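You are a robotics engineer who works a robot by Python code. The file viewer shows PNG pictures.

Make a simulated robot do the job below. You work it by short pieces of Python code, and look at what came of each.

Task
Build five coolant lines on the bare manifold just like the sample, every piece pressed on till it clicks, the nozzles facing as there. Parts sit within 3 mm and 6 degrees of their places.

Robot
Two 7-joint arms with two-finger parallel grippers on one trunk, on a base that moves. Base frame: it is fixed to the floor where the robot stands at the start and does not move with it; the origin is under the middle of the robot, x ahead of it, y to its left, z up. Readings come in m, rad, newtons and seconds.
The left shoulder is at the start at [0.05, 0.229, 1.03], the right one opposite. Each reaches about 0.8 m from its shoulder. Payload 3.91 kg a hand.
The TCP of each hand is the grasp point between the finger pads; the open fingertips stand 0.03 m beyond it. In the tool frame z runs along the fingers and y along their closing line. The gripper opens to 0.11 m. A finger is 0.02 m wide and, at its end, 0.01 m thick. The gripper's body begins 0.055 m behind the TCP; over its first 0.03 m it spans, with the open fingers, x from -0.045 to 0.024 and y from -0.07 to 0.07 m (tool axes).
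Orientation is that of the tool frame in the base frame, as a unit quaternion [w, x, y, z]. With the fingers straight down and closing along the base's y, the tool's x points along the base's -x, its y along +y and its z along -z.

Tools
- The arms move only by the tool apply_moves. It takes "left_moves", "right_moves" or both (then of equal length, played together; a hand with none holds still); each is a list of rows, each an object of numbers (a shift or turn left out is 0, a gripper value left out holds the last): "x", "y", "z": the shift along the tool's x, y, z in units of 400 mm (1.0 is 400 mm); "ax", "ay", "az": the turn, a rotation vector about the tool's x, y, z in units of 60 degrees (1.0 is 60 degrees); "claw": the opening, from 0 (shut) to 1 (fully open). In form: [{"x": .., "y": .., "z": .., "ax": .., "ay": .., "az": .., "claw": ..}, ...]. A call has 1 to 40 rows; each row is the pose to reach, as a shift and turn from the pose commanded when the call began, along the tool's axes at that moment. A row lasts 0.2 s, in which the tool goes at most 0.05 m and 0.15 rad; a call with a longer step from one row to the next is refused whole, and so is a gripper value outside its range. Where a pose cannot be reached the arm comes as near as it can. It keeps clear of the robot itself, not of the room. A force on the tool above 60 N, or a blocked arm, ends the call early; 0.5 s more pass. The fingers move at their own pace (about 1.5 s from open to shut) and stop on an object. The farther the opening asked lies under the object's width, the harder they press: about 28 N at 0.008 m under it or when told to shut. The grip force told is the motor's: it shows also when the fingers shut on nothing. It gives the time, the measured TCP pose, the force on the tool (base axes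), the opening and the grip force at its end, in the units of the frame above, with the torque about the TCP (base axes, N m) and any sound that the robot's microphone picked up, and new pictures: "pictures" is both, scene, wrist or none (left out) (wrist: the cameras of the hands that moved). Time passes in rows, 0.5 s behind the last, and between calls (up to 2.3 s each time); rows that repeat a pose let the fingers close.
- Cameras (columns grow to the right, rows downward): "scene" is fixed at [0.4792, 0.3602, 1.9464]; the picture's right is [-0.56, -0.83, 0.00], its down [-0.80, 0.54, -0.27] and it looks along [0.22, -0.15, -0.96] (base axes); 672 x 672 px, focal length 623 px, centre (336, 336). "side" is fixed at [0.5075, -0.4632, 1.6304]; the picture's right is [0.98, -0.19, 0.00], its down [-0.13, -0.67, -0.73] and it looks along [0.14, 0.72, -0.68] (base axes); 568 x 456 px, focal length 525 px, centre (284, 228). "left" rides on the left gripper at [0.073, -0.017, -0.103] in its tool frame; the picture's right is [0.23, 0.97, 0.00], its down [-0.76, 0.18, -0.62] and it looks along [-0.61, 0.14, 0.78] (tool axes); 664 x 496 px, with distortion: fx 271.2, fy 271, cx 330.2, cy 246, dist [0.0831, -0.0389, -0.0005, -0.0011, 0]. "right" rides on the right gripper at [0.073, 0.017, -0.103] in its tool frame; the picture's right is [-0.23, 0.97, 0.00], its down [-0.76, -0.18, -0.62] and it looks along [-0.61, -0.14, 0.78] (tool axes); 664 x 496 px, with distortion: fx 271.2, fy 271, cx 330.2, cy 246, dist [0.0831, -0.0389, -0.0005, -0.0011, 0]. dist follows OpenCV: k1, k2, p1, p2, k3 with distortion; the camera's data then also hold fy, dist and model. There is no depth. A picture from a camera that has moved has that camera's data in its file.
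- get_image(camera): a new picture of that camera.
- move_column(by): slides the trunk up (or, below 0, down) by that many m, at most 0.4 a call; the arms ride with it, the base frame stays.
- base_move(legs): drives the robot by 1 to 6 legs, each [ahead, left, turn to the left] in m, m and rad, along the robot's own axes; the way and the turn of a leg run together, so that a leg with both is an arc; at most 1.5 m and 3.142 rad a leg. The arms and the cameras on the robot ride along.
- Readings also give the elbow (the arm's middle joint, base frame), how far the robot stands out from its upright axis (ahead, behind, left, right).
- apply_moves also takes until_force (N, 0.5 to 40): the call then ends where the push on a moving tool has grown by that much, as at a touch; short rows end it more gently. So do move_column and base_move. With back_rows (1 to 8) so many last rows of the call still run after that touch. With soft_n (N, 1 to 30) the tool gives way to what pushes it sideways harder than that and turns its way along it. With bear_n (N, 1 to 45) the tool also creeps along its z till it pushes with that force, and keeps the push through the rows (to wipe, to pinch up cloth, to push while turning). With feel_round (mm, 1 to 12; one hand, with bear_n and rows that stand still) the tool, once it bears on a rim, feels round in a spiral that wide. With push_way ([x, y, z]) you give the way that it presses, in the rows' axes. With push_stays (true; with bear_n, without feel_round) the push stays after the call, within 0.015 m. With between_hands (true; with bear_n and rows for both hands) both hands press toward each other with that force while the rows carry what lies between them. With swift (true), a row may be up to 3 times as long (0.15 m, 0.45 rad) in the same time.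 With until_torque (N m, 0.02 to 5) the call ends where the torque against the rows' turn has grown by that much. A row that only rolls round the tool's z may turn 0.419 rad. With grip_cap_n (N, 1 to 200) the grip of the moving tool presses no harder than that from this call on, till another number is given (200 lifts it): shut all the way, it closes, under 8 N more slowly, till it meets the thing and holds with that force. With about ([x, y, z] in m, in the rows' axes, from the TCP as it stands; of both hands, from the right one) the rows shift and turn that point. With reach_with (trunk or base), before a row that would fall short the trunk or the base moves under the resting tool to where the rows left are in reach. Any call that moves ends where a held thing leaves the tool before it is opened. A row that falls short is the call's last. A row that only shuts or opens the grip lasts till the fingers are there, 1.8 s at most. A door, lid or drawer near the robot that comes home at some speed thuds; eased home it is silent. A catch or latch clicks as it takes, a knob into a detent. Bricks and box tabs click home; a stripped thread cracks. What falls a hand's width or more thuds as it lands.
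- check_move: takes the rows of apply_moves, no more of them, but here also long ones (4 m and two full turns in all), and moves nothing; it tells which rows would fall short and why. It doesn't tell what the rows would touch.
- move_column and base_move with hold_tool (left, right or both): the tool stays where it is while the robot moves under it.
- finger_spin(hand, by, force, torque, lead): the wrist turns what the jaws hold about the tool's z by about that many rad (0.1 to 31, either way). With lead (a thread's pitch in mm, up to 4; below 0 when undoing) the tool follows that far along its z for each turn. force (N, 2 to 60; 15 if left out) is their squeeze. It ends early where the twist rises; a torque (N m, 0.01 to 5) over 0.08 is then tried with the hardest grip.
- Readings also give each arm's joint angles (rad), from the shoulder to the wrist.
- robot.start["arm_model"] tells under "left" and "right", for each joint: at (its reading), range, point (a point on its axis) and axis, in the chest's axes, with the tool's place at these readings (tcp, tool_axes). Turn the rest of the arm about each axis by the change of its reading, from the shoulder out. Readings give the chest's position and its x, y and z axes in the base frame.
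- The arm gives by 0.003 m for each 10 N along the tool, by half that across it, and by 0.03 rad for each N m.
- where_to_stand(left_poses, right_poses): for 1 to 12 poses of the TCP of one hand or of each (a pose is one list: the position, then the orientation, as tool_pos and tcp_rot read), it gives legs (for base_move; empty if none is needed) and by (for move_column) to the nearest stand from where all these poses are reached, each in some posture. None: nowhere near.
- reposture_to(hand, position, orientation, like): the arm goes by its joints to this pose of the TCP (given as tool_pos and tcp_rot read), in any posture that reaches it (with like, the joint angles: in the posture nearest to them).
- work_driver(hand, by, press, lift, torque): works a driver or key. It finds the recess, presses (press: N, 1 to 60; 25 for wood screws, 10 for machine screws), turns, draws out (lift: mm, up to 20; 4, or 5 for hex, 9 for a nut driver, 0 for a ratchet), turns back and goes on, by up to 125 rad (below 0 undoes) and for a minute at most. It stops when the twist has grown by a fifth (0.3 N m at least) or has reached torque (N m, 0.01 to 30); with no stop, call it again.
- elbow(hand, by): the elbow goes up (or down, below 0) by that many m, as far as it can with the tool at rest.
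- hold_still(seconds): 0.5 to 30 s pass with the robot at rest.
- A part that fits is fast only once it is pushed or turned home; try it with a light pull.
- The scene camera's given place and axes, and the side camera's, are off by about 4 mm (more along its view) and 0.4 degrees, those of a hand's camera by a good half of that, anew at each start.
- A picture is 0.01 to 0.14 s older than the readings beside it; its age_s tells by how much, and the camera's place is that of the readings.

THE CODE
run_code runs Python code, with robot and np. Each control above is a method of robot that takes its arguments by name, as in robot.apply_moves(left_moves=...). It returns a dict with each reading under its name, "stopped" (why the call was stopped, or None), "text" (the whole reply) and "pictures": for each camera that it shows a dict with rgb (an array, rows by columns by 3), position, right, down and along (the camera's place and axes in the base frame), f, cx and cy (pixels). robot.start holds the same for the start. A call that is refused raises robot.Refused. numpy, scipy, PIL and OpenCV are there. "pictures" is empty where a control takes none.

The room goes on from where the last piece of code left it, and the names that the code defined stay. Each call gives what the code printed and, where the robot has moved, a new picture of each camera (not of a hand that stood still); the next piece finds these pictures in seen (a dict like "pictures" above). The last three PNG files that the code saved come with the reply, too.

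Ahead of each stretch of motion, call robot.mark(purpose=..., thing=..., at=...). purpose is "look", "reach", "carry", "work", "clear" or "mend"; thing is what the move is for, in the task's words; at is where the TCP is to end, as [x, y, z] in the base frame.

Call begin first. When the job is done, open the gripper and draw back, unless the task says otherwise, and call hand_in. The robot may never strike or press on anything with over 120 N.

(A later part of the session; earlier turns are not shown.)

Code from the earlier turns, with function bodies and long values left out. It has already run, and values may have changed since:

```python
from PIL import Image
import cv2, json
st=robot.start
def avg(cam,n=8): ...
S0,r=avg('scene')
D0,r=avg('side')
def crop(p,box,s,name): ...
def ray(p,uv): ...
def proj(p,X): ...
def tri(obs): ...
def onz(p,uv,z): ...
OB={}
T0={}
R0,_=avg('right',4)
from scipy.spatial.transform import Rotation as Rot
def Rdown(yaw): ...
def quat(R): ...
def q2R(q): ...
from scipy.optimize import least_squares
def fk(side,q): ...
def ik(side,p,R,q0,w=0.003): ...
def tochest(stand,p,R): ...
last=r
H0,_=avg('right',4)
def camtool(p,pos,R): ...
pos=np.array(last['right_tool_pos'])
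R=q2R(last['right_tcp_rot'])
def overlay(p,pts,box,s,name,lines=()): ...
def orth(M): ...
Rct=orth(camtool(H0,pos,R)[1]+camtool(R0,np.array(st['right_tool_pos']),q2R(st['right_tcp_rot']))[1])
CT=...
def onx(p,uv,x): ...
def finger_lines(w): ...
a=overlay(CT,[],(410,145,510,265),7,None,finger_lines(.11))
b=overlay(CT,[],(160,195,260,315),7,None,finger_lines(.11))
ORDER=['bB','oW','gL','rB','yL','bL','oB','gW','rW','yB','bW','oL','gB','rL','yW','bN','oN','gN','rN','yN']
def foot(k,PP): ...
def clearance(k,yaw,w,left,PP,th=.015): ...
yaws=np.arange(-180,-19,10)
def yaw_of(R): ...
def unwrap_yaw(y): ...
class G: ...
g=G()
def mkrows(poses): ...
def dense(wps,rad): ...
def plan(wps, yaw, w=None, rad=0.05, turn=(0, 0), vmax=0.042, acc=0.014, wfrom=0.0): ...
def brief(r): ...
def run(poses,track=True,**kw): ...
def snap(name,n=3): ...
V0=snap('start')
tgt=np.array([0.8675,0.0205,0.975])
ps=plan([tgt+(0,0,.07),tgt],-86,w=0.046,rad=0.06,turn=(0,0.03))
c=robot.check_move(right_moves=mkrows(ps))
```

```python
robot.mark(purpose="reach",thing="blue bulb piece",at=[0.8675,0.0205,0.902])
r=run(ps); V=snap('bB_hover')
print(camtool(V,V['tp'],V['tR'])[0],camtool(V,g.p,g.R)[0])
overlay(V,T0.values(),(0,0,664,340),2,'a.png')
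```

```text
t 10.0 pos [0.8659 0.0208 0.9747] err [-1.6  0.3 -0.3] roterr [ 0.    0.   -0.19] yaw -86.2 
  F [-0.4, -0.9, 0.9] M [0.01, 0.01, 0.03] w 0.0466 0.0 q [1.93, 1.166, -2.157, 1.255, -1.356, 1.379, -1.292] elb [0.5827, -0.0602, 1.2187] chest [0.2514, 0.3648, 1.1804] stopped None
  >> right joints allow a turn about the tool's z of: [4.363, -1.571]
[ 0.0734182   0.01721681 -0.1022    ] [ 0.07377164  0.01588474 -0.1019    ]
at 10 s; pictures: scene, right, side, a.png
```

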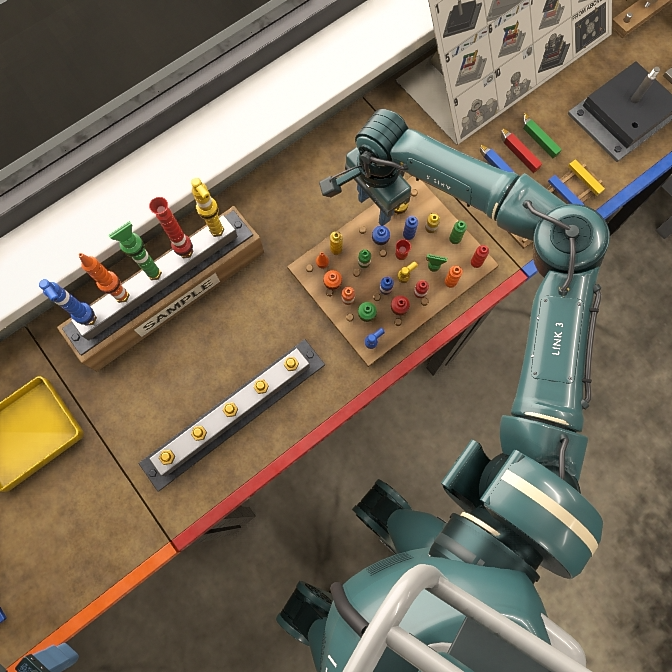

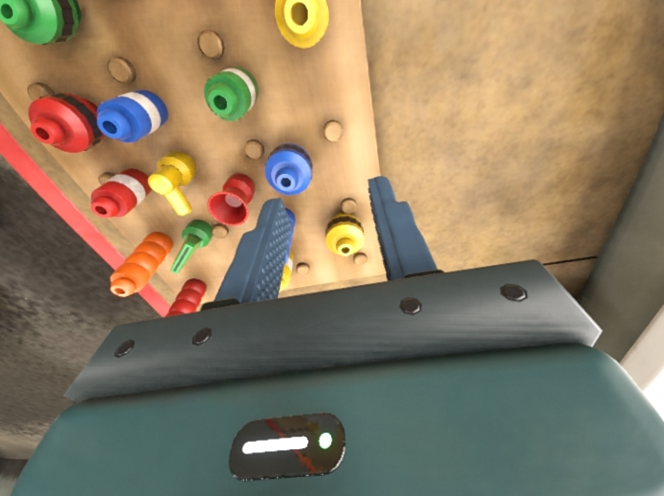

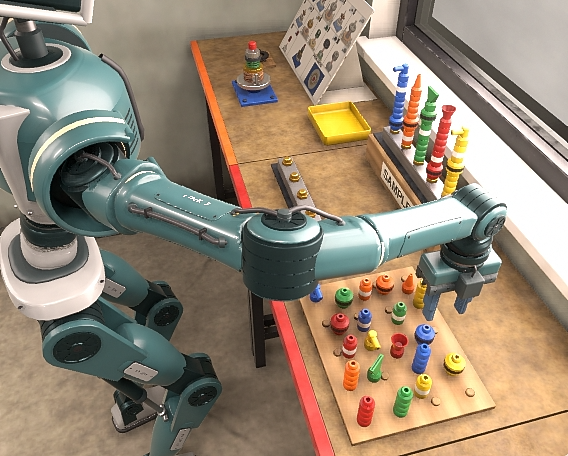

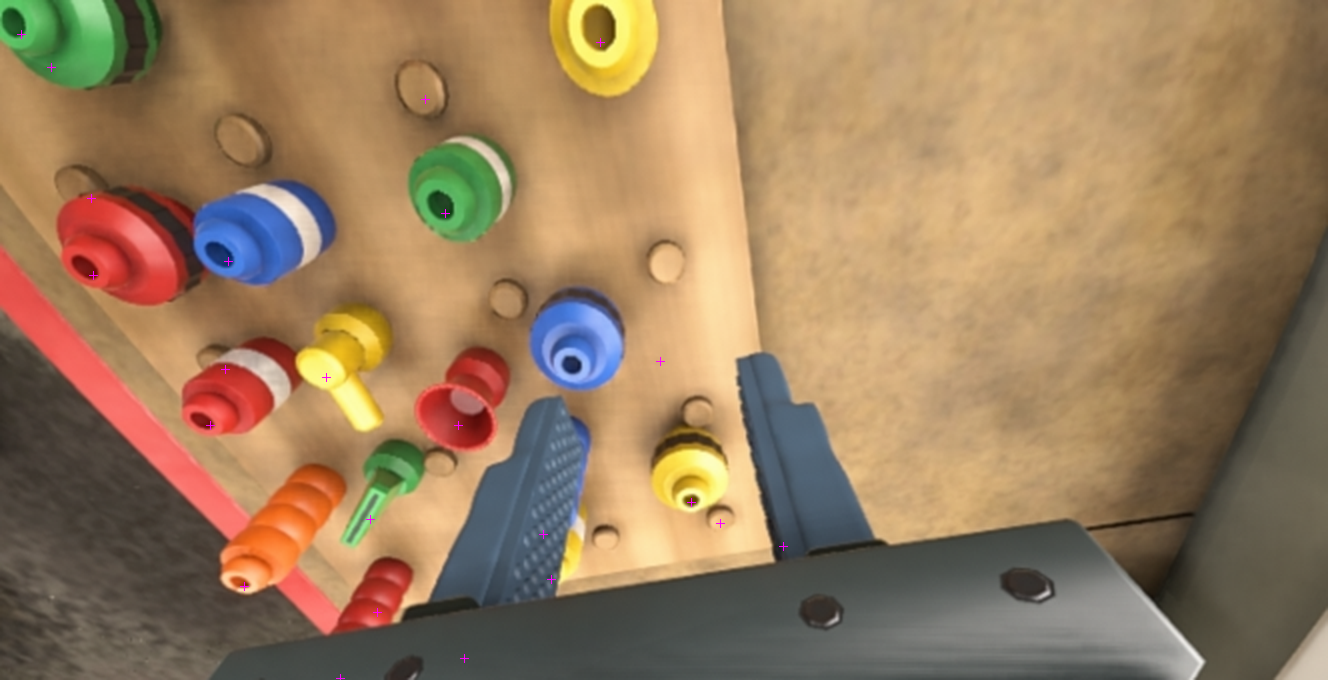

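```python
S1,_=avg('scene',4); D1,_=avg('side',4)
a=np.concatenate([S0['rgb'][170:370,280:505],S1['rgb'][170:370,280:505]],1); crop(a,(0,0,450,200),3.2,'a.png')
a=np.concatenate([D0['rgb'][260:450,290:500],D1['rgb'][260:450,290:500]],1); crop(a,(0,0,420,190),3.4,'b.png')
crop(V,(190,50,400,280),5.5,'c.png')
```

```text
at 10 s; pictures: a.png, b.png, c.png
```

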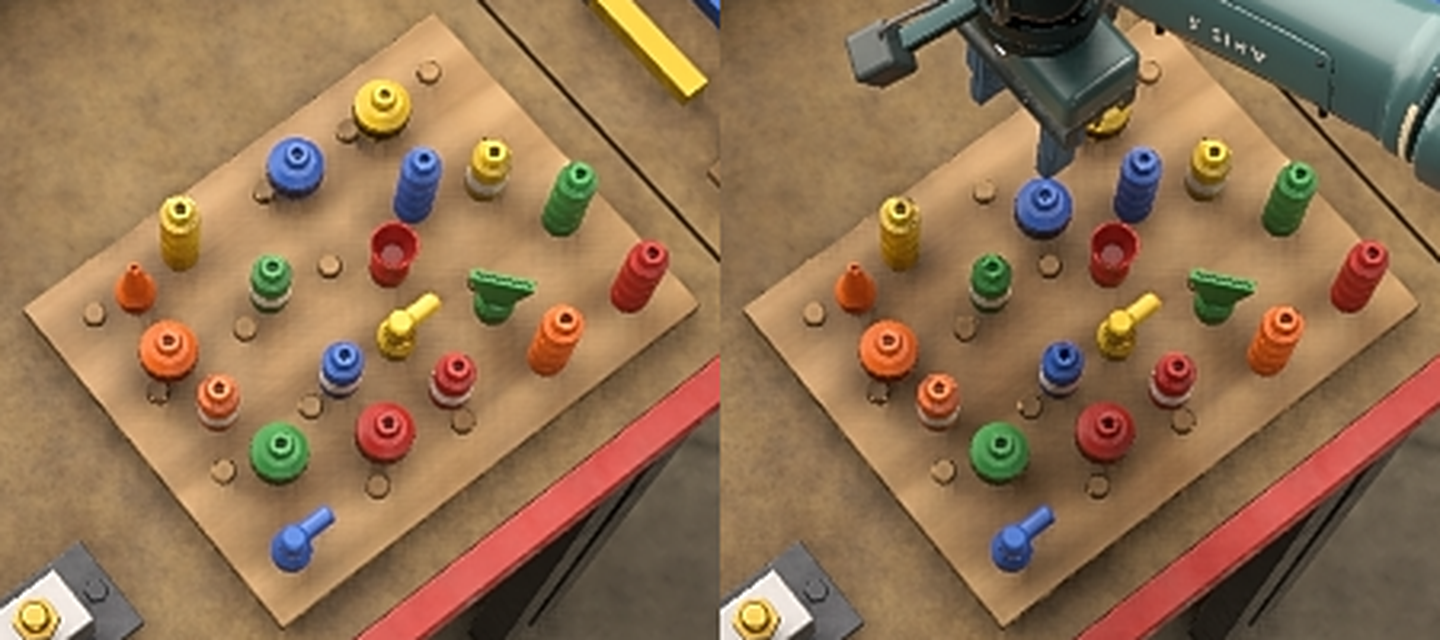

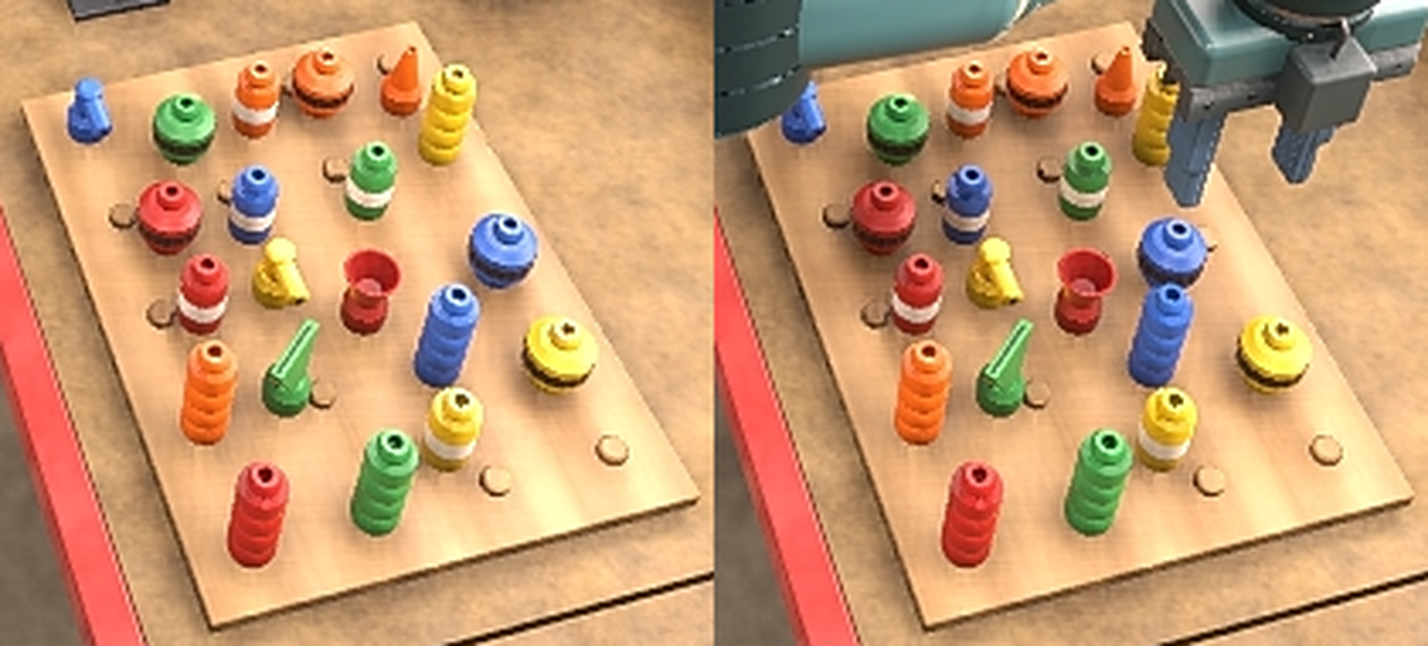

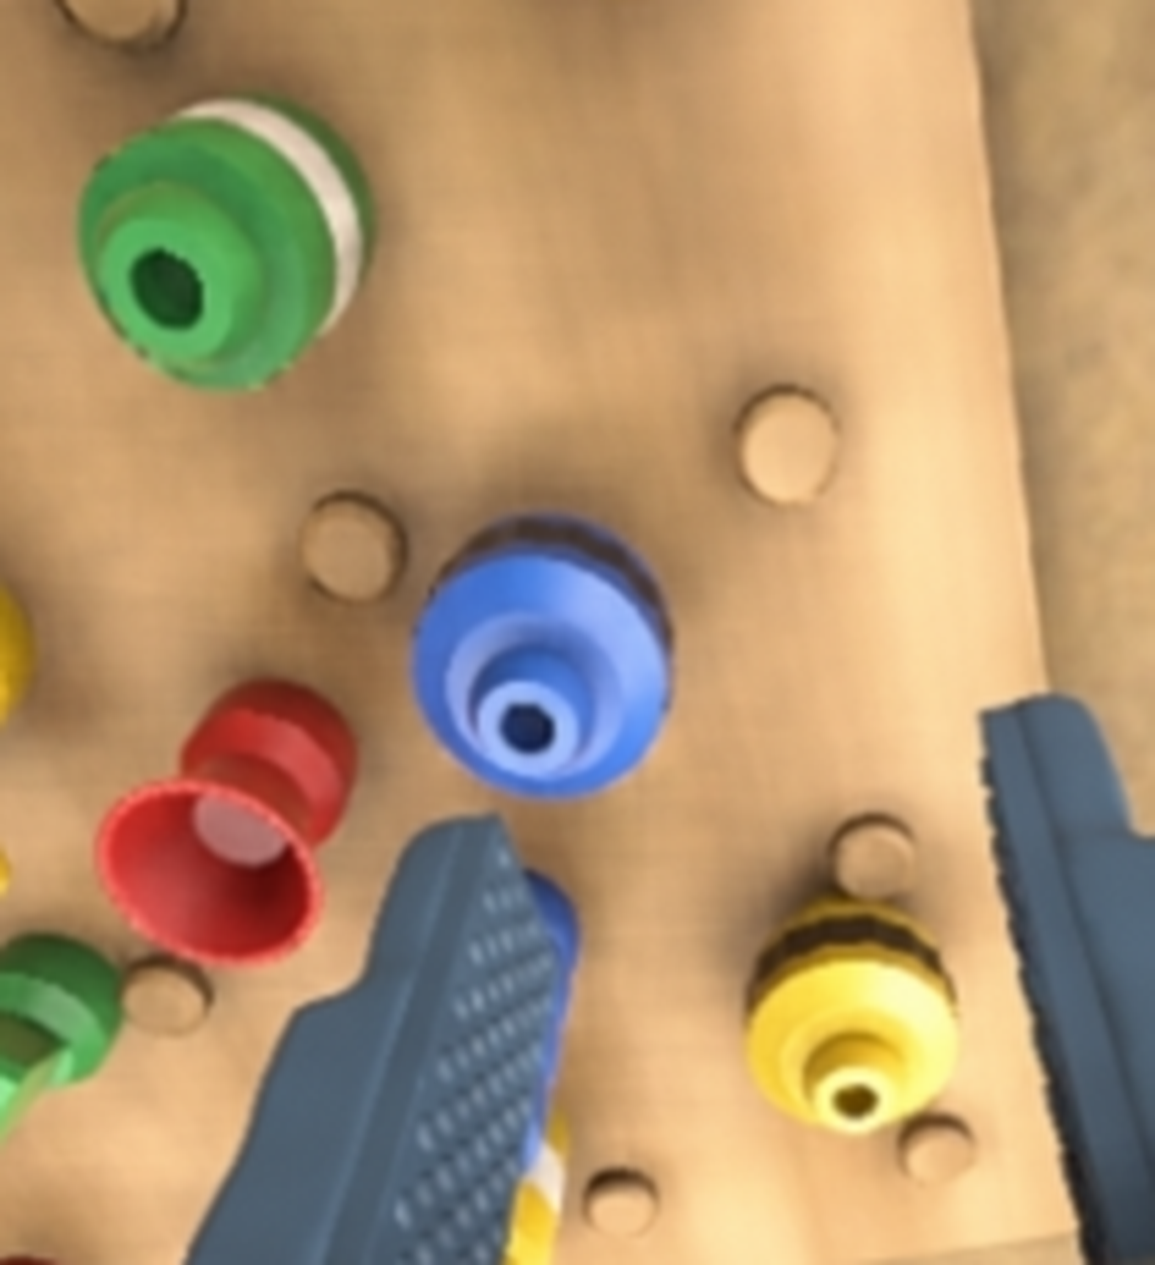

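```python
from scipy import ndimage as ndi
def hole(p,uv,rad,search=None,S=6):
    # centre of the dark bore near uv (edge pixel coordinates); rad: expected radius in px
    search=search or rad; h=int(np.ceil(search+2.2*rad+2)); u0,v0=int(uv[0])-h,int(uv[1])-h
    H,W=p['rgb'].shape[:2]
    pad=np.pad(p['rgb'],((60,60),(60,60),(0,0)),mode='edge')
    sub=pad[v0+60:v0+60+2*h+1,u0+60:u0+60+2*h+1].astype(np.float32)
    if sub.shape[0]!=2*h+1 or sub.shape[1]!=2*h+1: return None
    I=cv2.resize(sub.max(2),None,fx=S,fy=S,interpolation=cv2.INTER_CUBIC)
    yy,xx=np.mgrid[:I.shape[0],:I.shape[1]]; U=(xx+.5)/S+u0; Vv=(yy+.5)/S+v0
    sc=ndi.gaussian_filter(I,S*rad*.5)-ndi.gaussian_filter(I,S*rad*1.2)
    sc[np.hypot(U-uv[0],Vv-uv[1])>search]=1e9
    j=np.unravel_index(np.argmin(sc),sc.shape); c=np.array([U[j],Vv[j]])
    for it in range(3):
        d=np.hypot(U-c[0],Vv-c[1]); lo=np.percentile(I[d<rad*.7],50); hi=np.percentile(I[(d>rad*1.15)&(d<rad*1.7)],55)
        lab,n=ndi.label((I<lo+.55*(hi-lo))&(d<rad*1.7))
        if n==0: return None
        ids,cnt=np.unique(lab[(d<rad*.8)&(lab>0)],return_counts=True)
        if len(ids)==0: return None
        m=ndi.binary_fill_holes(lab==ids[np.argmax(cnt)]); c=np.array([U[m].mean(),Vv[m].mean()])
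    return c,np.sqrt(m.sum()/np.pi)/S,hi-lo
def sheet(p,items,name,half=16,s=6,cols=7):
    tiles=[]; pad=np.pad(p['rgb'],((60,60),(60,60),(0,0)))
    for k,c in items:
        u0,v0=int(c[0])-half,int(c[1])-half
        t=cv2.resize(pad[v0+60:v0+60+2*half,u0+60:u0+60+2*half],None,fx=s,fy=s,interpolation=cv2.INTER_CUBIC)
        cv2.drawMarker(t,(int((c[0]-u0)*s),int((c[1]-v0)*s)),(0,255,255),cv2.MARKER_CROSS,9,1); cv2.putText(t,k,(3,14),0,.5,(255,255,255),1); tiles.append(t)
    while len(tiles)%cols: tiles.append(0*tiles[0])
    im=np.concatenate([np.concatenate(tiles[i:i+cols],1) for i in range(0,len(tiles),cols)],0)
    if name: Image.fromarray(im).save(name)
    return im
OBS=[]  # (view name, point name, uv, sigma)
HOLES=[k for k in ORDER if k[1]!='N']
ims=[]
for nm,p,idx in[('scene',S0,0),('side',D0,1)]:
    it=[]
    for k in HOLES:
        c,ra,con=hole(p,OB[k][idx],1.9,1.2); it.append((k,c)); OBS.append((nm,k,c,.25))
    for k in OB:
        if k not in HOLES: OBS.append((nm,k,OB[k][idx],.5))
    ims.append(sheet(p,it,None,half=10,s=8,cols=8))
Image.fromarray(np.concatenate(ims,0)).save('a.png')
man={'rL':(79,202),'oL':(286,204),'rW':(547,268),'rB':(714,271),'gB':(912,368),'bW':(744,421),'gL':(188,410),'yW':(367,531),'bL':(478,596),'gW':(809,608),'oW':(969,513),'oB':(1014,620),'yB':(538,705),'bB':(707,715),'yL':(901,764)}
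it=[]
for k,uv in man.items():
    c,ra,con=hole(V0,np.array(uv)/5+(10,40),1.8,1.0); it.append((k,c)); OBS.append(('start',k,c,.35))
for k,uv in {'m5':(232,187),'m4':(415,192),'m3':(599,196),'m2':(782,200),'m1':(965,203),'mc1':(159,115),'mc2':(169,224),'mp1':(96,50),'sp1':(64,738),'sc1':(110,806),'sc3':(829,819)}.items():
    OBS.append(('start',k,np.array(uv)/5+(245,85),.5))
for k,uv in {'c4':(100,66),'c3':(1070,92),'c2':(1195,766),'c1':(452,740)}.items(): OBS.append(('start',k,np.array(uv)/5+(10,40),.6))
a=sheet(V0,it,None,half=10,s=8,cols=8)
it=[]
for k,uv,ra in [('gB',(12,20),6),('yL',(598,26),10),('gW',(440,205),7),('bW',(219,254),6),('rB',(83,265),5.5),('rW',(202,419),5),('oL',(237,582),4),('bB2',(571,364),5),('yB',(691,500),3.6)]:
    c,ra,con=hole(V,np.array(uv)/2,ra,2); it.append((k,c)); print(k,c.round(1),round(ra,1))
    if k!='gB': OBS.append(('bB_hover',k,c,.35))
OBS.append(('bB_hover','yN',np.array([319,367])/2,.7)); OBS.append(('bB_hover','rN',np.array([209,872])/5.5+(190,50),.5)); OBS.append(('bB_hover','p4',np.array([420,89])/2,.7))
b=sheet(V,it,None,half=16,s=5,cols=8)
it=[]
for nm,p,uv in[('scene',S1,np.array([1046-720,194])/3.2+(280,170)),('side',D1,np.array([1180-714,230])/3.4+(290,260))]:
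    c,ra,con=hole(p,uv,1.9,1.5); OBS.append((nm,'bB2',c,.25)); print(c,uv)
Image.fromarray(np.concatenate([a,b],0)).save('b.png')
```

```text
gB [ 6.9 11.3] 6.6
yL [299.7  13.7] 10.0
gW [220.5 102.6] 6.9
bW [109.7 127.2] 6.4
rB [ 42.5 133.5] 5.8
rW [101.1 210.4] 4.7
oL [120.3 291.3] 3.6
bB2 [286.  182.4] 4.9
yB [345.6 250.3] 3.5
[381.48201754 230.66315789] [381.875 230.625]
[426.89473684 327.35964912] [427.05882353 327.64705882]
at 10 s; pictures: a.png, b.png
```

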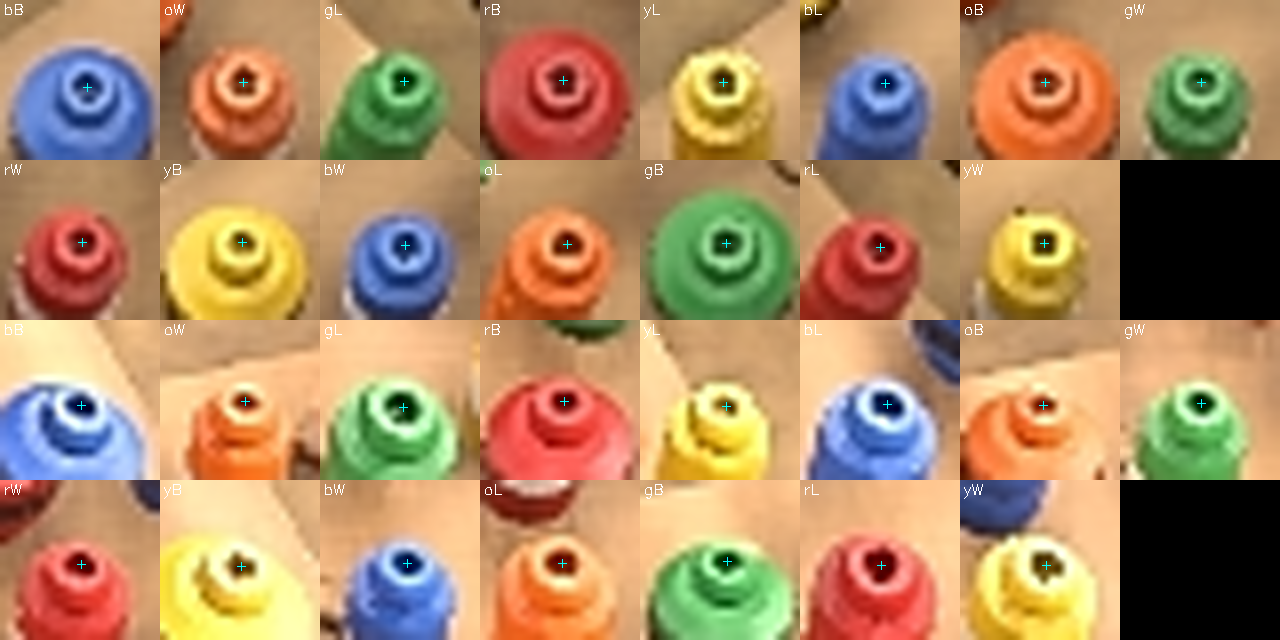

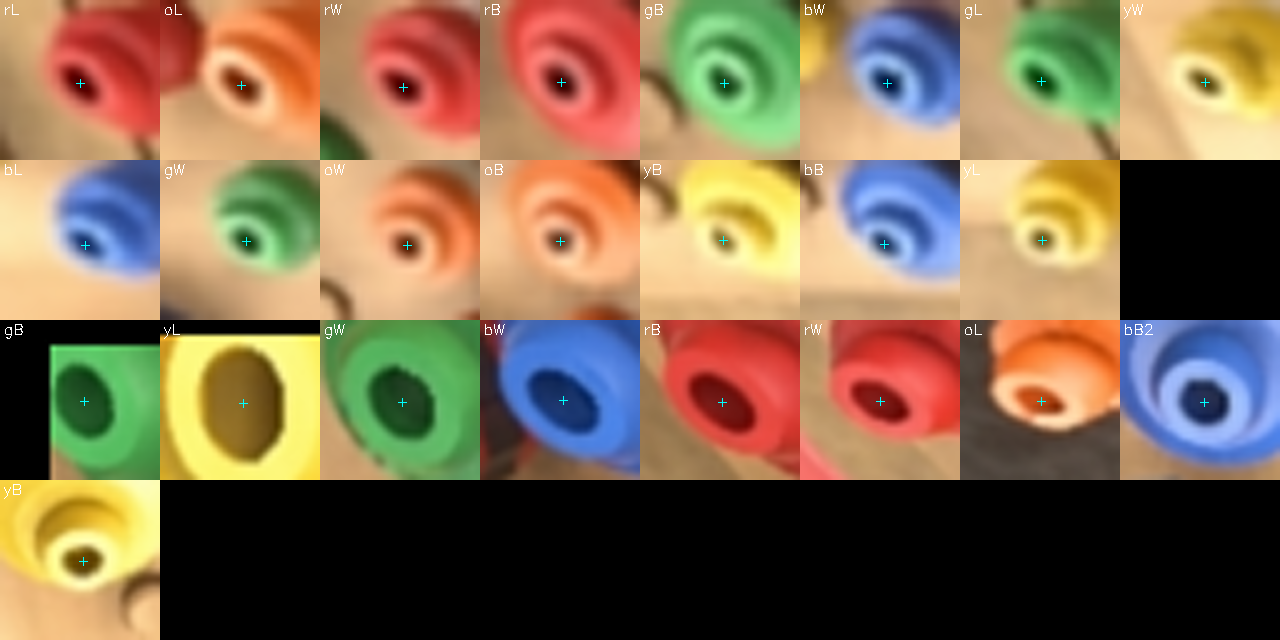

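```python
FING=[((1,1),.1103,(431.4,165.4)),((-1,1),.1103,(431.1,200.4)),((1,-1),.1103,(226.6,208.6)),((-1,-1),.1103,(241.1,236.0)),((1,-1),.0466,(280.4,198.0)),((1,1),.0466,(368.4,179.6))]
TOOLOBS=[]   # (kind, uv): bore of a held piece, extra constraints later
def cam_from(base,pos,Rm):
    c={k:base[k] for k in('f','cx','cy','fy','dist','rgb') if k in base}
    c.update(position=pos,right=Rm[:,0],down=Rm[:,1],along=Rm[:,2]); return c
def Rcam(p): return orth(np.array([p['right'],p['down'],p['along']]).T)
def pert(p,d):
    Rm=Rcam(p); return cam_from(p,np.array(p['position'])+Rm@d[:3],Rm@Rot.from_rotvec(d[3:]).as_matrix())
def group(k):
    if k[0]=='m' and k[1].isdigit(): return 'stud'
    if k[0] in'bogry' and k[1] in'BWL' : return k[1]+k[3:] if len(k)>2 and k[2]=='@' else k[1]
    if k[0]=='c': return 'board'
    if k[0]=='p': return 'peg'
    if k[:2] in('mc','mp','sc','sp'): return k[:2]
    if k in('bN','yN'): return 'elbow'
    return k
T0['bB2']=np.array([.84,.015,.908])
def BA(verbose=True):
    VW={v['name']:v for v in g.views}; vn=[n for n in VW if any(o[0]==n for o in OBS)]
    pn=sorted({o[1] for o in OBS}); gn=sorted({group(k) for k in pn})
    # given camera place in the tool frame, from all readings
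    cts=[camtool(v,v['tp'],v['tR']) for v in g.views]
    ct=np.mean([c[0] for c in cts]+[[.073,.017,-.103],[.0749,.0171,-.1025]],0); cR=orth(np.sum([c[1] for c in cts],0))
    CTg=cam_from(V0,ct,cR)
    P0=getattr(g,'P',{}); 
    x0=np.r_[np.zeros(18+3+6*len(vn)),np.ravel([P0.get(k,T0.get(k))[:2] for k in pn]),[np.mean([P0.get(k,T0.get(k))[2] for k in pn if group(k)==G_]) for G_ in gn]]
    byv={}
    for o in OBS: byv.setdefault(o[0],[]).append(o)
    def unpack(x):
        cams={'scene':pert(S0,x[:6]),'side':pert(D0,x[6:12])}; i=21
        for n in vn: cams[n]=pert(VW[n],x[12:18]+x[i:i+6]); i+=6
        xy=x[i:i+2*len(pn)].reshape(-1,2); z=dict(zip(gn,x[i+2*len(pn):]))
        return cams,{k:np.r_[xy[j],z[group(k)]] for j,k in enumerate(pn)},pert(CTg,x[12:18])
    def f(x):
        cams,P,ctc=unpack(x); r=[]
        for n,os_ in byv.items():
            r.append(((proj(cams[n],[P[o[1]] for o in os_])-[o[2] for o in os_])/np.array([o[3] for o in os_])[:,None]).ravel())
        for (sx,sy),w,uv in FING: r.append((proj(ctc,[sx*(.01+x[18]),sy*(w/2+x[19]),.03+x[20]])[0]-uv)/.5)
        sf=np.r_[[.004]*3,[.007]*3]
        r+=[x[:6]/sf,x[6:12]/sf,x[12:18]/np.r_[[.0025]*3,[.006]*3],x[18:21]/[.0005,.0007,.001],(x[21:21+6*len(vn)].reshape(-1,6)/np.r_[[.0004]*3,[.001]*3]).ravel()]
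        ms=np.array([P['m%d'%i][:2] for i in range(1,6)]); r.append(np.diff(ms,2,axis=0).ravel()/.0001)
        return np.concatenate(r)
    s=least_squares(f,x0,x_scale=.001,loss='soft_l1',f_scale=2,max_nfev=25)
    cams,P,ctc=unpack(s.x); g.P=P; g.cams=cams; g.CT=ctc; g.he=s.x[12:18]; g.fx=s.x[18:21]
    if verbose:
        print('rms',np.sqrt(np.mean(s.fun**2)).round(2),'he',(s.x[12:15]*1e3).round(2),np.degrees(s.x[15:18]).round(2),'fing',(s.x[18:21]*1e3).round(2),'cam in tool',(ctc['position']*1e3).round(2))
        for i,n in enumerate(vn): print(' ',n,(s.x[21+6*i:24+6*i]*1e3).round(2),np.degrees(s.x[24+6*i:27+6*i]).round(2))
        for o in OBS:
            e=proj(cams[o[0]],P[o[1]])[0]-o[2]
            if np.linalg.norm(e)>3*o[3]: print('  big',o[0],o[1],e.round(2))
    return s
s=BA()
for k,v in g.P.items(): print(k,(v*1000).round(1),((v-T0[k])*1000).round(1))
```

```text
rms 0.87 he [ 1.16  0.02 -1.6 ] [ 0.04  0.12 -0.24] fing [-0.07  0.99  0.09] cam in tool [  74.67   18.79 -103.83]
  start [-0.16  0.15 -0.2 ] [-0.   -0.02 -0.  ]
  bB_hover [-0.08 -0.25  0.1 ] [ 0.01 -0.    0.01]
  big side bB2 [-3.49  0.35]
bB [867.2  20.6 909.6] [1.8 3.2 1.5]
bB2 [837.9  22.1 909.6] [-2.1  7.1  1.6]
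bL [816.3 -28.4 932.3] [1.9 3.2 0.5]
bN [684.  150.5 904.6] [1.3 2.7 3.3]
bW [751.5  69.9 914.5] [1.3 3.  2.7]
c1 [ 911.5 -114.   868.3] [1.4 3.5 1.3]
c2 [889.9 194.6 868.3] [1.  2.8 2.5]
c3 [652.1 177.6 868.3] [0.9 2.9 4.3]
c4 [ 673.8 -130.4  868.3] [1.5 3.1 2.5]
gB [730.4 126.9 909.6] [1.6 3.3 2.6]
gL [760.7 -94.9 932.3] [2.3 3.3 0.8]
gN [739.2 -29.7 909.3] [1.6 3.4 1.6]
gW [816.5  73.1 914.5] [1.1 2.9 2. ]
m1 [706.5 545.4 910.5] [ 0.4 -1.3  6.7]
m2 [710.9 481.9 910.5] [0.3 0.  5.8]
m3 [715.3 418.4 910.5] [0.4 0.5 5.9]
m4 [719.7 354.9 910.5] [1.  1.5 4. ]
m5 [724.1 291.4 910.5] [0.6 2.1 4.3]
mc1 [708.4 265.  895. ] [1.  2.4 3.5]
mc2 [743.5 267.2 895. ] [0.6 2.2 4.5]
mp1 [697.5 239.3 865.3] [0.5 2.  4.6]
mp2 [756.4 243.3 865.3] [0.8 2.4 3.7]
oB [814.3 144.4 909.6] [1.  2.8 3.2]
oL [696.6 -36.7 932.3] [1.9 3.  1.3]
oN [859.4 137.2 913.4] [0.9 3.  2.6]
oW [774.  138.2 914.5] [1.1 3.1 2.8]
p1 [880.2 -86.3 873.6] [1.7 3.7 0.7]
p2 [692.2  25.9 873.6] [1.5 3.2 2.6]
p3 [687.8  88.2 873.6] [1.3 3.  3.2]
p4 [807.5  96.9 873.6] [1.1 3.4 2.3]
rB [707.4  71.7 909.6] [1.7 3.1 2.1]
rL [700.7 -99.1 932.3] [1.8 3.2 0.7]
rN [791.    7.5 907.5] [1.9 3.8 0.7]
rW [711.4  22.2 914.5] [1.5 3.  2.5]
sb [ 958.6  528.9 1129.6] [-0.8  0.3  4.3]
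sbt [ 934.1  528.2 1123.5] [-0.7  0.2  4.4]
sc1 [959.1 247.  964.9] [0.5 2.6 2.8]
sc2 [994.3 249.5 964.9] [0.2 2.6 3. ]
sc3 [938.2 550.8 964.9] [-1.3  0.4  5.2]
sg1 [ 965.9  418.3 1137. ] [-0.3  1.3  3.5]
sg2 [ 969.8  384.4 1136. ] [-0.3  1.6  3.2]
so [ 962.5  465.1 1138.9] [-0.6  0.9  3.8]
sp1 [949.1 222.7 934.3] [0.4 2.6 2.3]
sp2 [1009.4  227.   934.3] [-0.   2.6  3.5]
sr [ 972.   337.5 1133. ] [-0.1  2.   2.9]
sy [ 977.   273.6 1127.5] [0.4 2.4 2.5]
syt [ 950.8  272.1 1123.9] [0.3 2.4 2.6]
yB [869.6 -42.2 909.6] [1.9 3.  2.2]
yL [867.7 100.6 932.3] [1.5 3.2 1.6]
yN [752.5  30.8 904.6] [1.3 4.3 1.3]
yW [803.8 -70.8 914.5] [1.7 3.2 1.1]
at 10 s; pictures: none, as the robot has not moved
```

```python
S2,_=avg('scene',2); D2,_=avg('side',2); V2,_=avg('right',2)
ims=[]
for nm,p,ra in[('scene',S1,1.9),('scene',S2,1.9),('side',D1,1.9),('side',D2,1.9),('bB_hover',V,5),('bB_hover',V2,5)]:
    uv=proj(g.cams[nm],g.P['bB2'])[0]
    c,_,_=hole(p,uv,ra,6); print(nm,c.round(2),(onz(g.cams[nm],c,g.P['bB2'][2])*1000).round(1))
    ims.append(sheet(p,[(nm,c)],None,half=30,s=6,cols=1))
Image.fromarray(np.concatenate([np.concatenate(ims[0::2],1),np.concatenate(ims[1::2],1)],0)).save('a.png')
```

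```text
scene [381.48 230.66] [837.7  22.3 909.6]
scene [381.47 230.67] [837.7  22.3 909.6]
side [426.89 327.36] [844.   21.7 909.6]
side [426.89 327.36] [844.   21.7 909.6]
bB_hover [285.95 182.44] [837.6  22.  909.6]
bB_hover [285.95 182.44] [837.6  22.  909.6]
at 10 s; pictures: a.png
```

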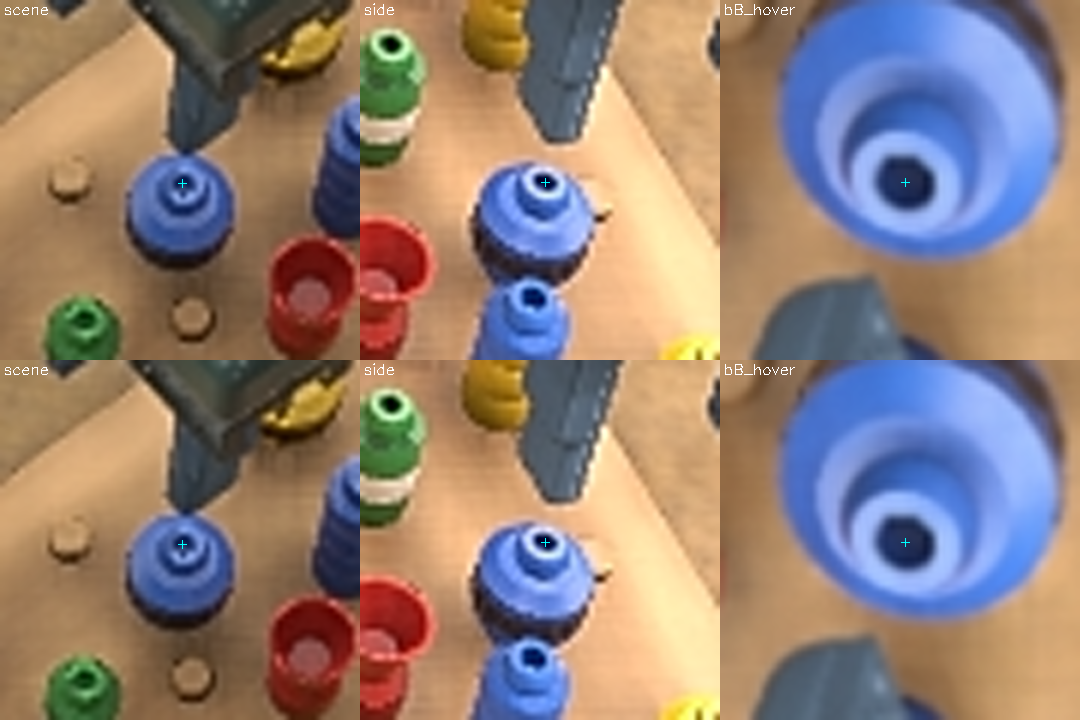

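```python
print([(p['age_s']) for p in (S1,S2,D1,D2,V,V2)])
r=robot.hold_still(seconds=0.5); g.last=r; brief(r)
S2,_=avg('scene',2); D2,_=avg('side',2); V2,_=avg('right',2)
for nm,p,ra in[('scene',S2,1.9),('side',D2,1.9),('bB_hover',V2,5)]:
    uv=proj(g.cams[nm],g.P['bB2'])[0]
    c,_,_=hole(p,uv,ra,6); print(nm,p['age_s'],c.round(2),(onz(g.cams[nm],c,g.P['bB2'][2])*1000).round(1))
print(V2['position'],V['position'])
```

```text
[0.06, 0.06, 0.107, 0.107, 0.038, 0.038]
t 10.6 pos [0.8658 0.021  0.9752] err [-1.7  0.5  0.2] roterr [-0.08  0.08 -0.11] yaw -86.1 
  F [-0.3, -0.1, -0.4] M [0.03, -0.01, -0.01] w 0.0466 0.1 q [1.932, 1.166, -2.157, 1.255, -1.356, 1.379, -1.292] elb [0.5827, -0.0602, 1.2187] chest [0.25, 0.3631, 1.1801] stopped None
scene 0.104 [381.43 230.56] [838.   22.3 909.6]
side 0.084 [423.18 327.72] [837.6  22.2 909.6]
bB_hover 0.049 [286.23 182.28] [837.8  22.1 909.6]
[0.8781 0.0953 1.0773] [0.8782 0.0952 1.0769]
at 11 s; pictures: scene, side
```

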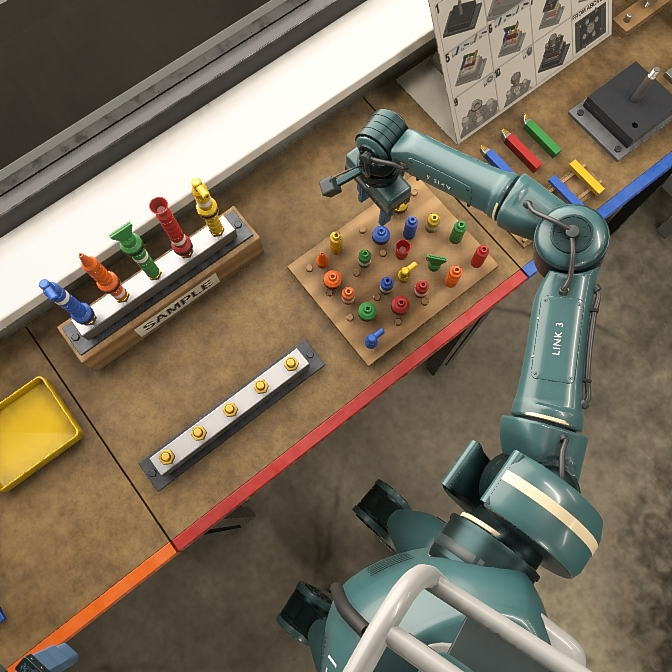

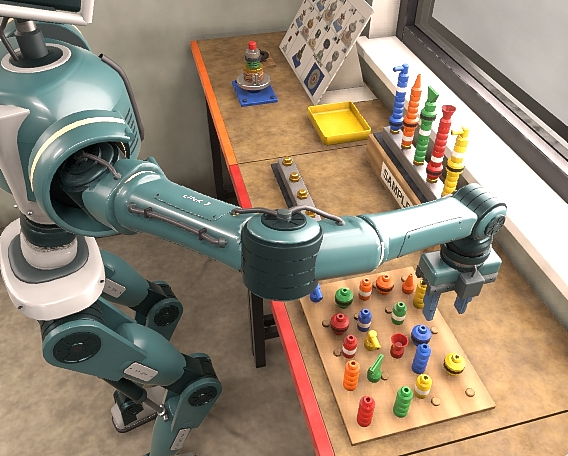

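```python
OBS=[o for o in OBS if not(o[0]=='side' and o[1]=='bB2')]+[('side','bB2',np.array([423.18,327.72]),.25)]
s=BA()
def circ(c,r_,z,n=48):
    a=np.linspace(0,2*np.pi,n); return np.stack([c[0]+r_*np.cos(a),c[1]+r_*np.sin(a),np.full(n,z)],1)
ZB=g.P['c1'][2]
def sil(cam,c,z0,z1,dz=.0005,dr=.00025,rmax=.02):
    # unwrap: rows = height, columns = offset across the view
    o=cam['position']; d=np.r_[c[:2]-o[:2],0]; d/=np.linalg.norm(d); n=np.array([-d[1],d[0],0])
    zs=np.arange(z1,z0,-dz); rs=np.arange(-rmax,rmax,dr)
    X=np.r_[c[:2],0][None,None]+zs[:,None,None]*np.array([0,0,1])+rs[None,:,None]*n
    uv=proj(cam,X.reshape(-1,3)).reshape(len(zs),len(rs),2).astype(np.float32)-.5
    return cv2.remap(cam['rgb'],uv[...,0],uv[...,1],cv2.INTER_CUBIC)
def silsheet(items,name,z0=-.015,z1=.075):
    ts=[]
    for cam,c,zb in items:
        t=sil(cam,c,zb+z0,zb+z1,.000125,.000125,.02)
        for h in np.arange(0,z1,.01):
            y=int((z1-h)/.000125); cv2.line(t,(0,y),(25,y),(0,0,0),1); cv2.putText(t,'%d'%round(h*1000),(0,y-2),0,.4,(0,0,0),1)
        for r_ in(-.015,-.01,0,.01,.015): x=int((r_+.02)/.000125); cv2.line(t,(x,0),(x,15),(0,0,0),1)
        ts.append(t)
    Image.fromarray(np.concatenate(ts,1)).save(name)
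cv_=g.cams['bB_hover']; cd=g.cams['side']
silsheet([(cv_,g.P[k],ZB) for k in('rB','rW','oL','rN','yN')],'a.png')
silsheet([(cd,g.P[k],ZB) for k in('gB','oW','yL','rN','oN')],'b.png')
```

```text
rms 0.41 he [ 1.17 -0.06 -1.59] [ 0.02  0.11 -0.24] fing [-0.06  0.98  0.11] cam in tool [  74.72   18.8  -103.78]
  start [-0.17  0.15 -0.2 ] [-0.   -0.02 -0.  ]
  bB_hover [-0.08 -0.26  0.1 ] [0.01 0.   0.01]
at 11 s; pictures: a.png, b.png
```

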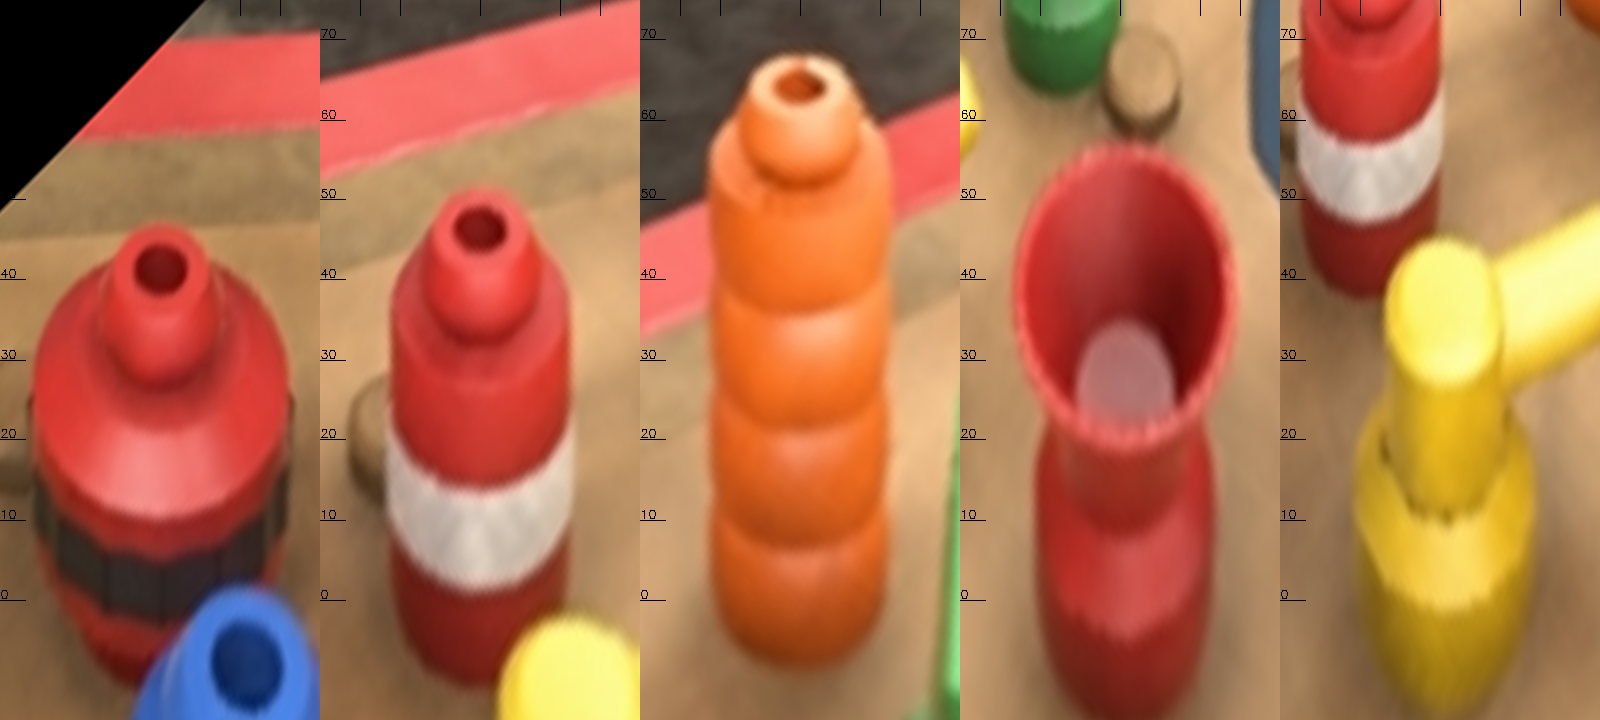

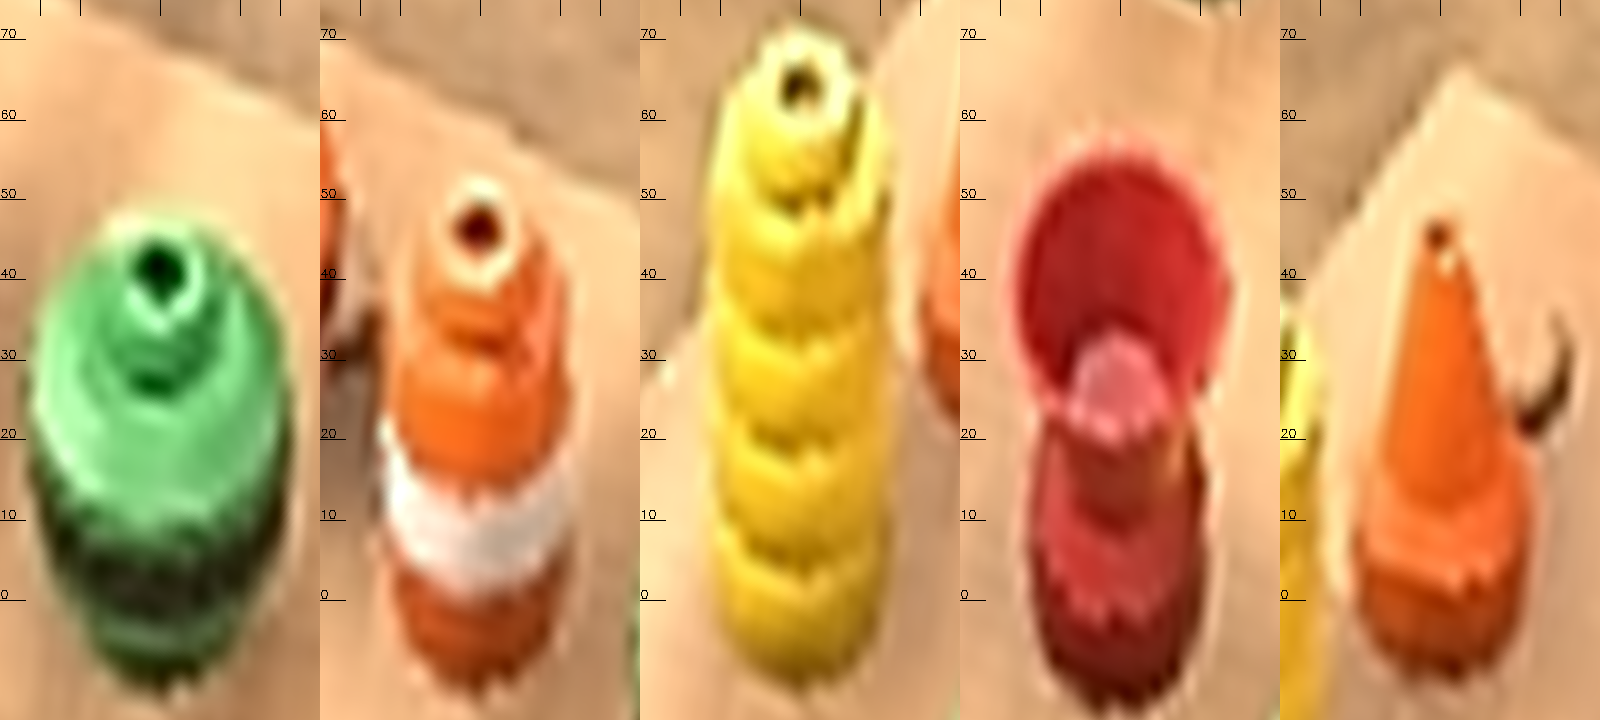

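```python
PP={k:g.P[k].copy() for k in ORDER}; PP['bB']=g.P['bB2'].copy()
HT={'B':.0413,'W':.0462,'L':.064}
TIPH={'B':.007,'W':.009,'L':.02,'N':.003}
def foot3(k):
    c=PP[k][:2]
    if k[1]=='B': return [(c,.0165,.028),(c,.008,.042)]
    if k in('bN','yN'): return [(c,.011,.018),(c,.007,.037)]+[(c+np.array([0,-1])*d,.005,.036) for d in(.012,.018,.024)]
    if k=='gN': return [(c,.011,.018)]+[(c+np.array([.695,.719])*d,.004,.042) for d in(-.016,-.008,0,.008,.016)]
    if k=='rN': return [(c,.014,.04)]
    if k=='oN': return [(c,.011,.018),(c,.008,.045)]
    return [(c,.0115,HT[k[1]]-.009),(c,.0075,HT[k[1]])]
def clearance(k,yaw,w,left):
    R=Rdown(yaw)[:2,:2]; best=1; tip=TIPH[k[1]]
    for j in left:
        if j==k: continue
        for c,r_,h in foot3(j):
            if h<tip-.002: continue
            th=.011 if h<tip+.026 else .016
            x,y=R.T@(c-PP[k][:2]); y=abs(y)
            dx=max(abs(x)-.011,0); dy=max(w/2-y,y-w/2-th,0)
            best=min(best,np.hypot(dx,dy)-r_)
    return best
print('   ',' '.join('%4d'%y for y in yaws))
for i,k in enumerate(ORDER):
    w=.044 if k[1]=='B' else .036
    print(k,' ',' '.join('%4.0f'%(1000*clearance(k,y,w,ORDER[i:])) for y in yaws))
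def toolpose(cam):
    Rt=Rcam(cam)@Rcam(g.CT).T; return cam['position']-Rt@g.CT['position'],Rt
tp,tR=toolpose(g.cams['bB_hover']); print(tp,tp-g.p,np.degrees(Rot.from_matrix(tR@g.R.T).as_rotvec()))
```

```text
-180 -170 -160 -150 -140 -130 -120 -110 -100  -90  -80  -70  -60  -50  -40  -30  -20
bB      5    4    6    5    4    7   11    5   -1   -5   -4   -3   -4   -3    2    5    5
oW     15   18   14   11    7    3   -2   -6   -7   -5   -5   -6   -7   -5   -1    4    8
gL     21   24   28   30   26   21   16   13   11    8    6    7    8    7    6    8   11
rB      0   -0   -1    1    6    5   -2   -7   -6   -5   -6   -5    1    7    9    6    1
yL     -0    0    0   -1   -0    4    9   13   16   16   15   16   16   14   11    6    2
bL      1   -1   -1    1    1   -0   -1    2    6    8    8    9    8    4    2    2    3
oB     22   21   18   13    8    3   -1   -1   -0   -1   -1    2    7   13   17   21   21
gW     21   23   26   31   30   24   20   18   18   19   19   18   19   22   21   22   22
rW     14   14   17   12    6    3    1    1   -0    0    1    1   -1    1    4    9   14
yB     43   47   44   41   39   40   35   29   24   21   21   22   22   21   22   26   31
bW     -2   -2   -4   -2    3    7   11   15   18   22   19   16   12    9    4   -1   -3
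oL     17   17   13   10    6    2   -3   -2   -1   -2   -3    0    4    8   12   16   16
gB     25   20   14    9    7    6    3    3    3    4    2    2    7   14   19   24   28
rL     29   31   34   38   43   47   50   50   47   43   38   34   31   29   29   31   31
yW     30   31   30   30   31   34   35   35   35   36   38   42   46   44   38   34   31
bN     96   95   96   97   96   95   96   98  101  105  109  114  117  114  109  104  101
oN     98  100  103  107  113  118  122  119  115  110  105  101   98   97   97   99   98
gN     -2    3    9   14   18   21   24   28   22   18   15   14    9    3   -2   -1   -0
rN     17   12    7    4    2    1   -1   -2   -1   -0   -2   -2    3    8   13   17   20
yN   1000 1000 1000 1000 1000 1000 1000 1000 1000 1000 1000 1000 1000 1000 1000 1000 1000
[0.86575024 0.02043448 0.97403437] [-1.74975507e-03 -6.55242131e-05 -9.65632128e-04] [ 0.03845011  0.00183319 -0.1227668 ]
at 11 s; pictures: none, as the robot has not moved
```

```python
g.off=np.array([-.0017,0.0001,-.0007])
k='bB'; grasp=np.r_[PP[k][:2],ZB+TIPH['B']+.03]
robot.mark(purpose="reach",thing="blue bulb piece",at=grasp.round(4).tolist())
t=grasp-g.off
ps=plan([np.r_[t[:2],g.p[2]-.005],t],-120,w=.045,rad=0.02,turn=(0,0.045))
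r=run(ps); V=snap('bB_at')
def viewcam(v): return pert(v,g.he)
def axis_lines(cam):
    tp,tR=toolpose(cam); return [np.array([tp+tR@[0,0,z] for z in np.linspace(-.02,.07,10)])]
cam=viewcam(V); uv=proj(cam,PP[k])[0]; c,ra,_=hole(V,uv,7,5); X=onz(cam,c,PP[k][2]); tp,tR=toolpose(cam)
print(uv,c,ra,X,'in tool',tR.T@(X-tp)*1000, tp-g.p)
overlay(cam,[X],(230,110,430,300),5,'a.png',axis_lines(cam))
```

```text
t 12.6 pos [0.8388 0.0201 0.9073] err [-0.6 -1.9  1.3] roterr [-0.06  0.1   0.1 ] yaw -119.9 
  F [-0.1, 0.2, 0.1] M [0.02, -0.03, 0.02] w 0.0447 0.1 q [1.815, 1.23, -2.178, 1.377, -1.412, 1.22, -0.635] elb [0.5707, -0.0743, 1.1965] chest [0.25, 0.3631, 1.1802] stopped None
  >> right joints allow a turn about the tool's z of: [3.665, -2.269]
[324.45688192 239.72330942] [326.81001578 239.54559478] 6.409341557467098 [0.8385843  0.02140958 0.90964371] in tool [ 0.71762937  0.07163716 -3.1217419 ] [-0.00124523 -0.00116135  0.00051148]
at 13 s; pictures: scene, right, side, a.png
```

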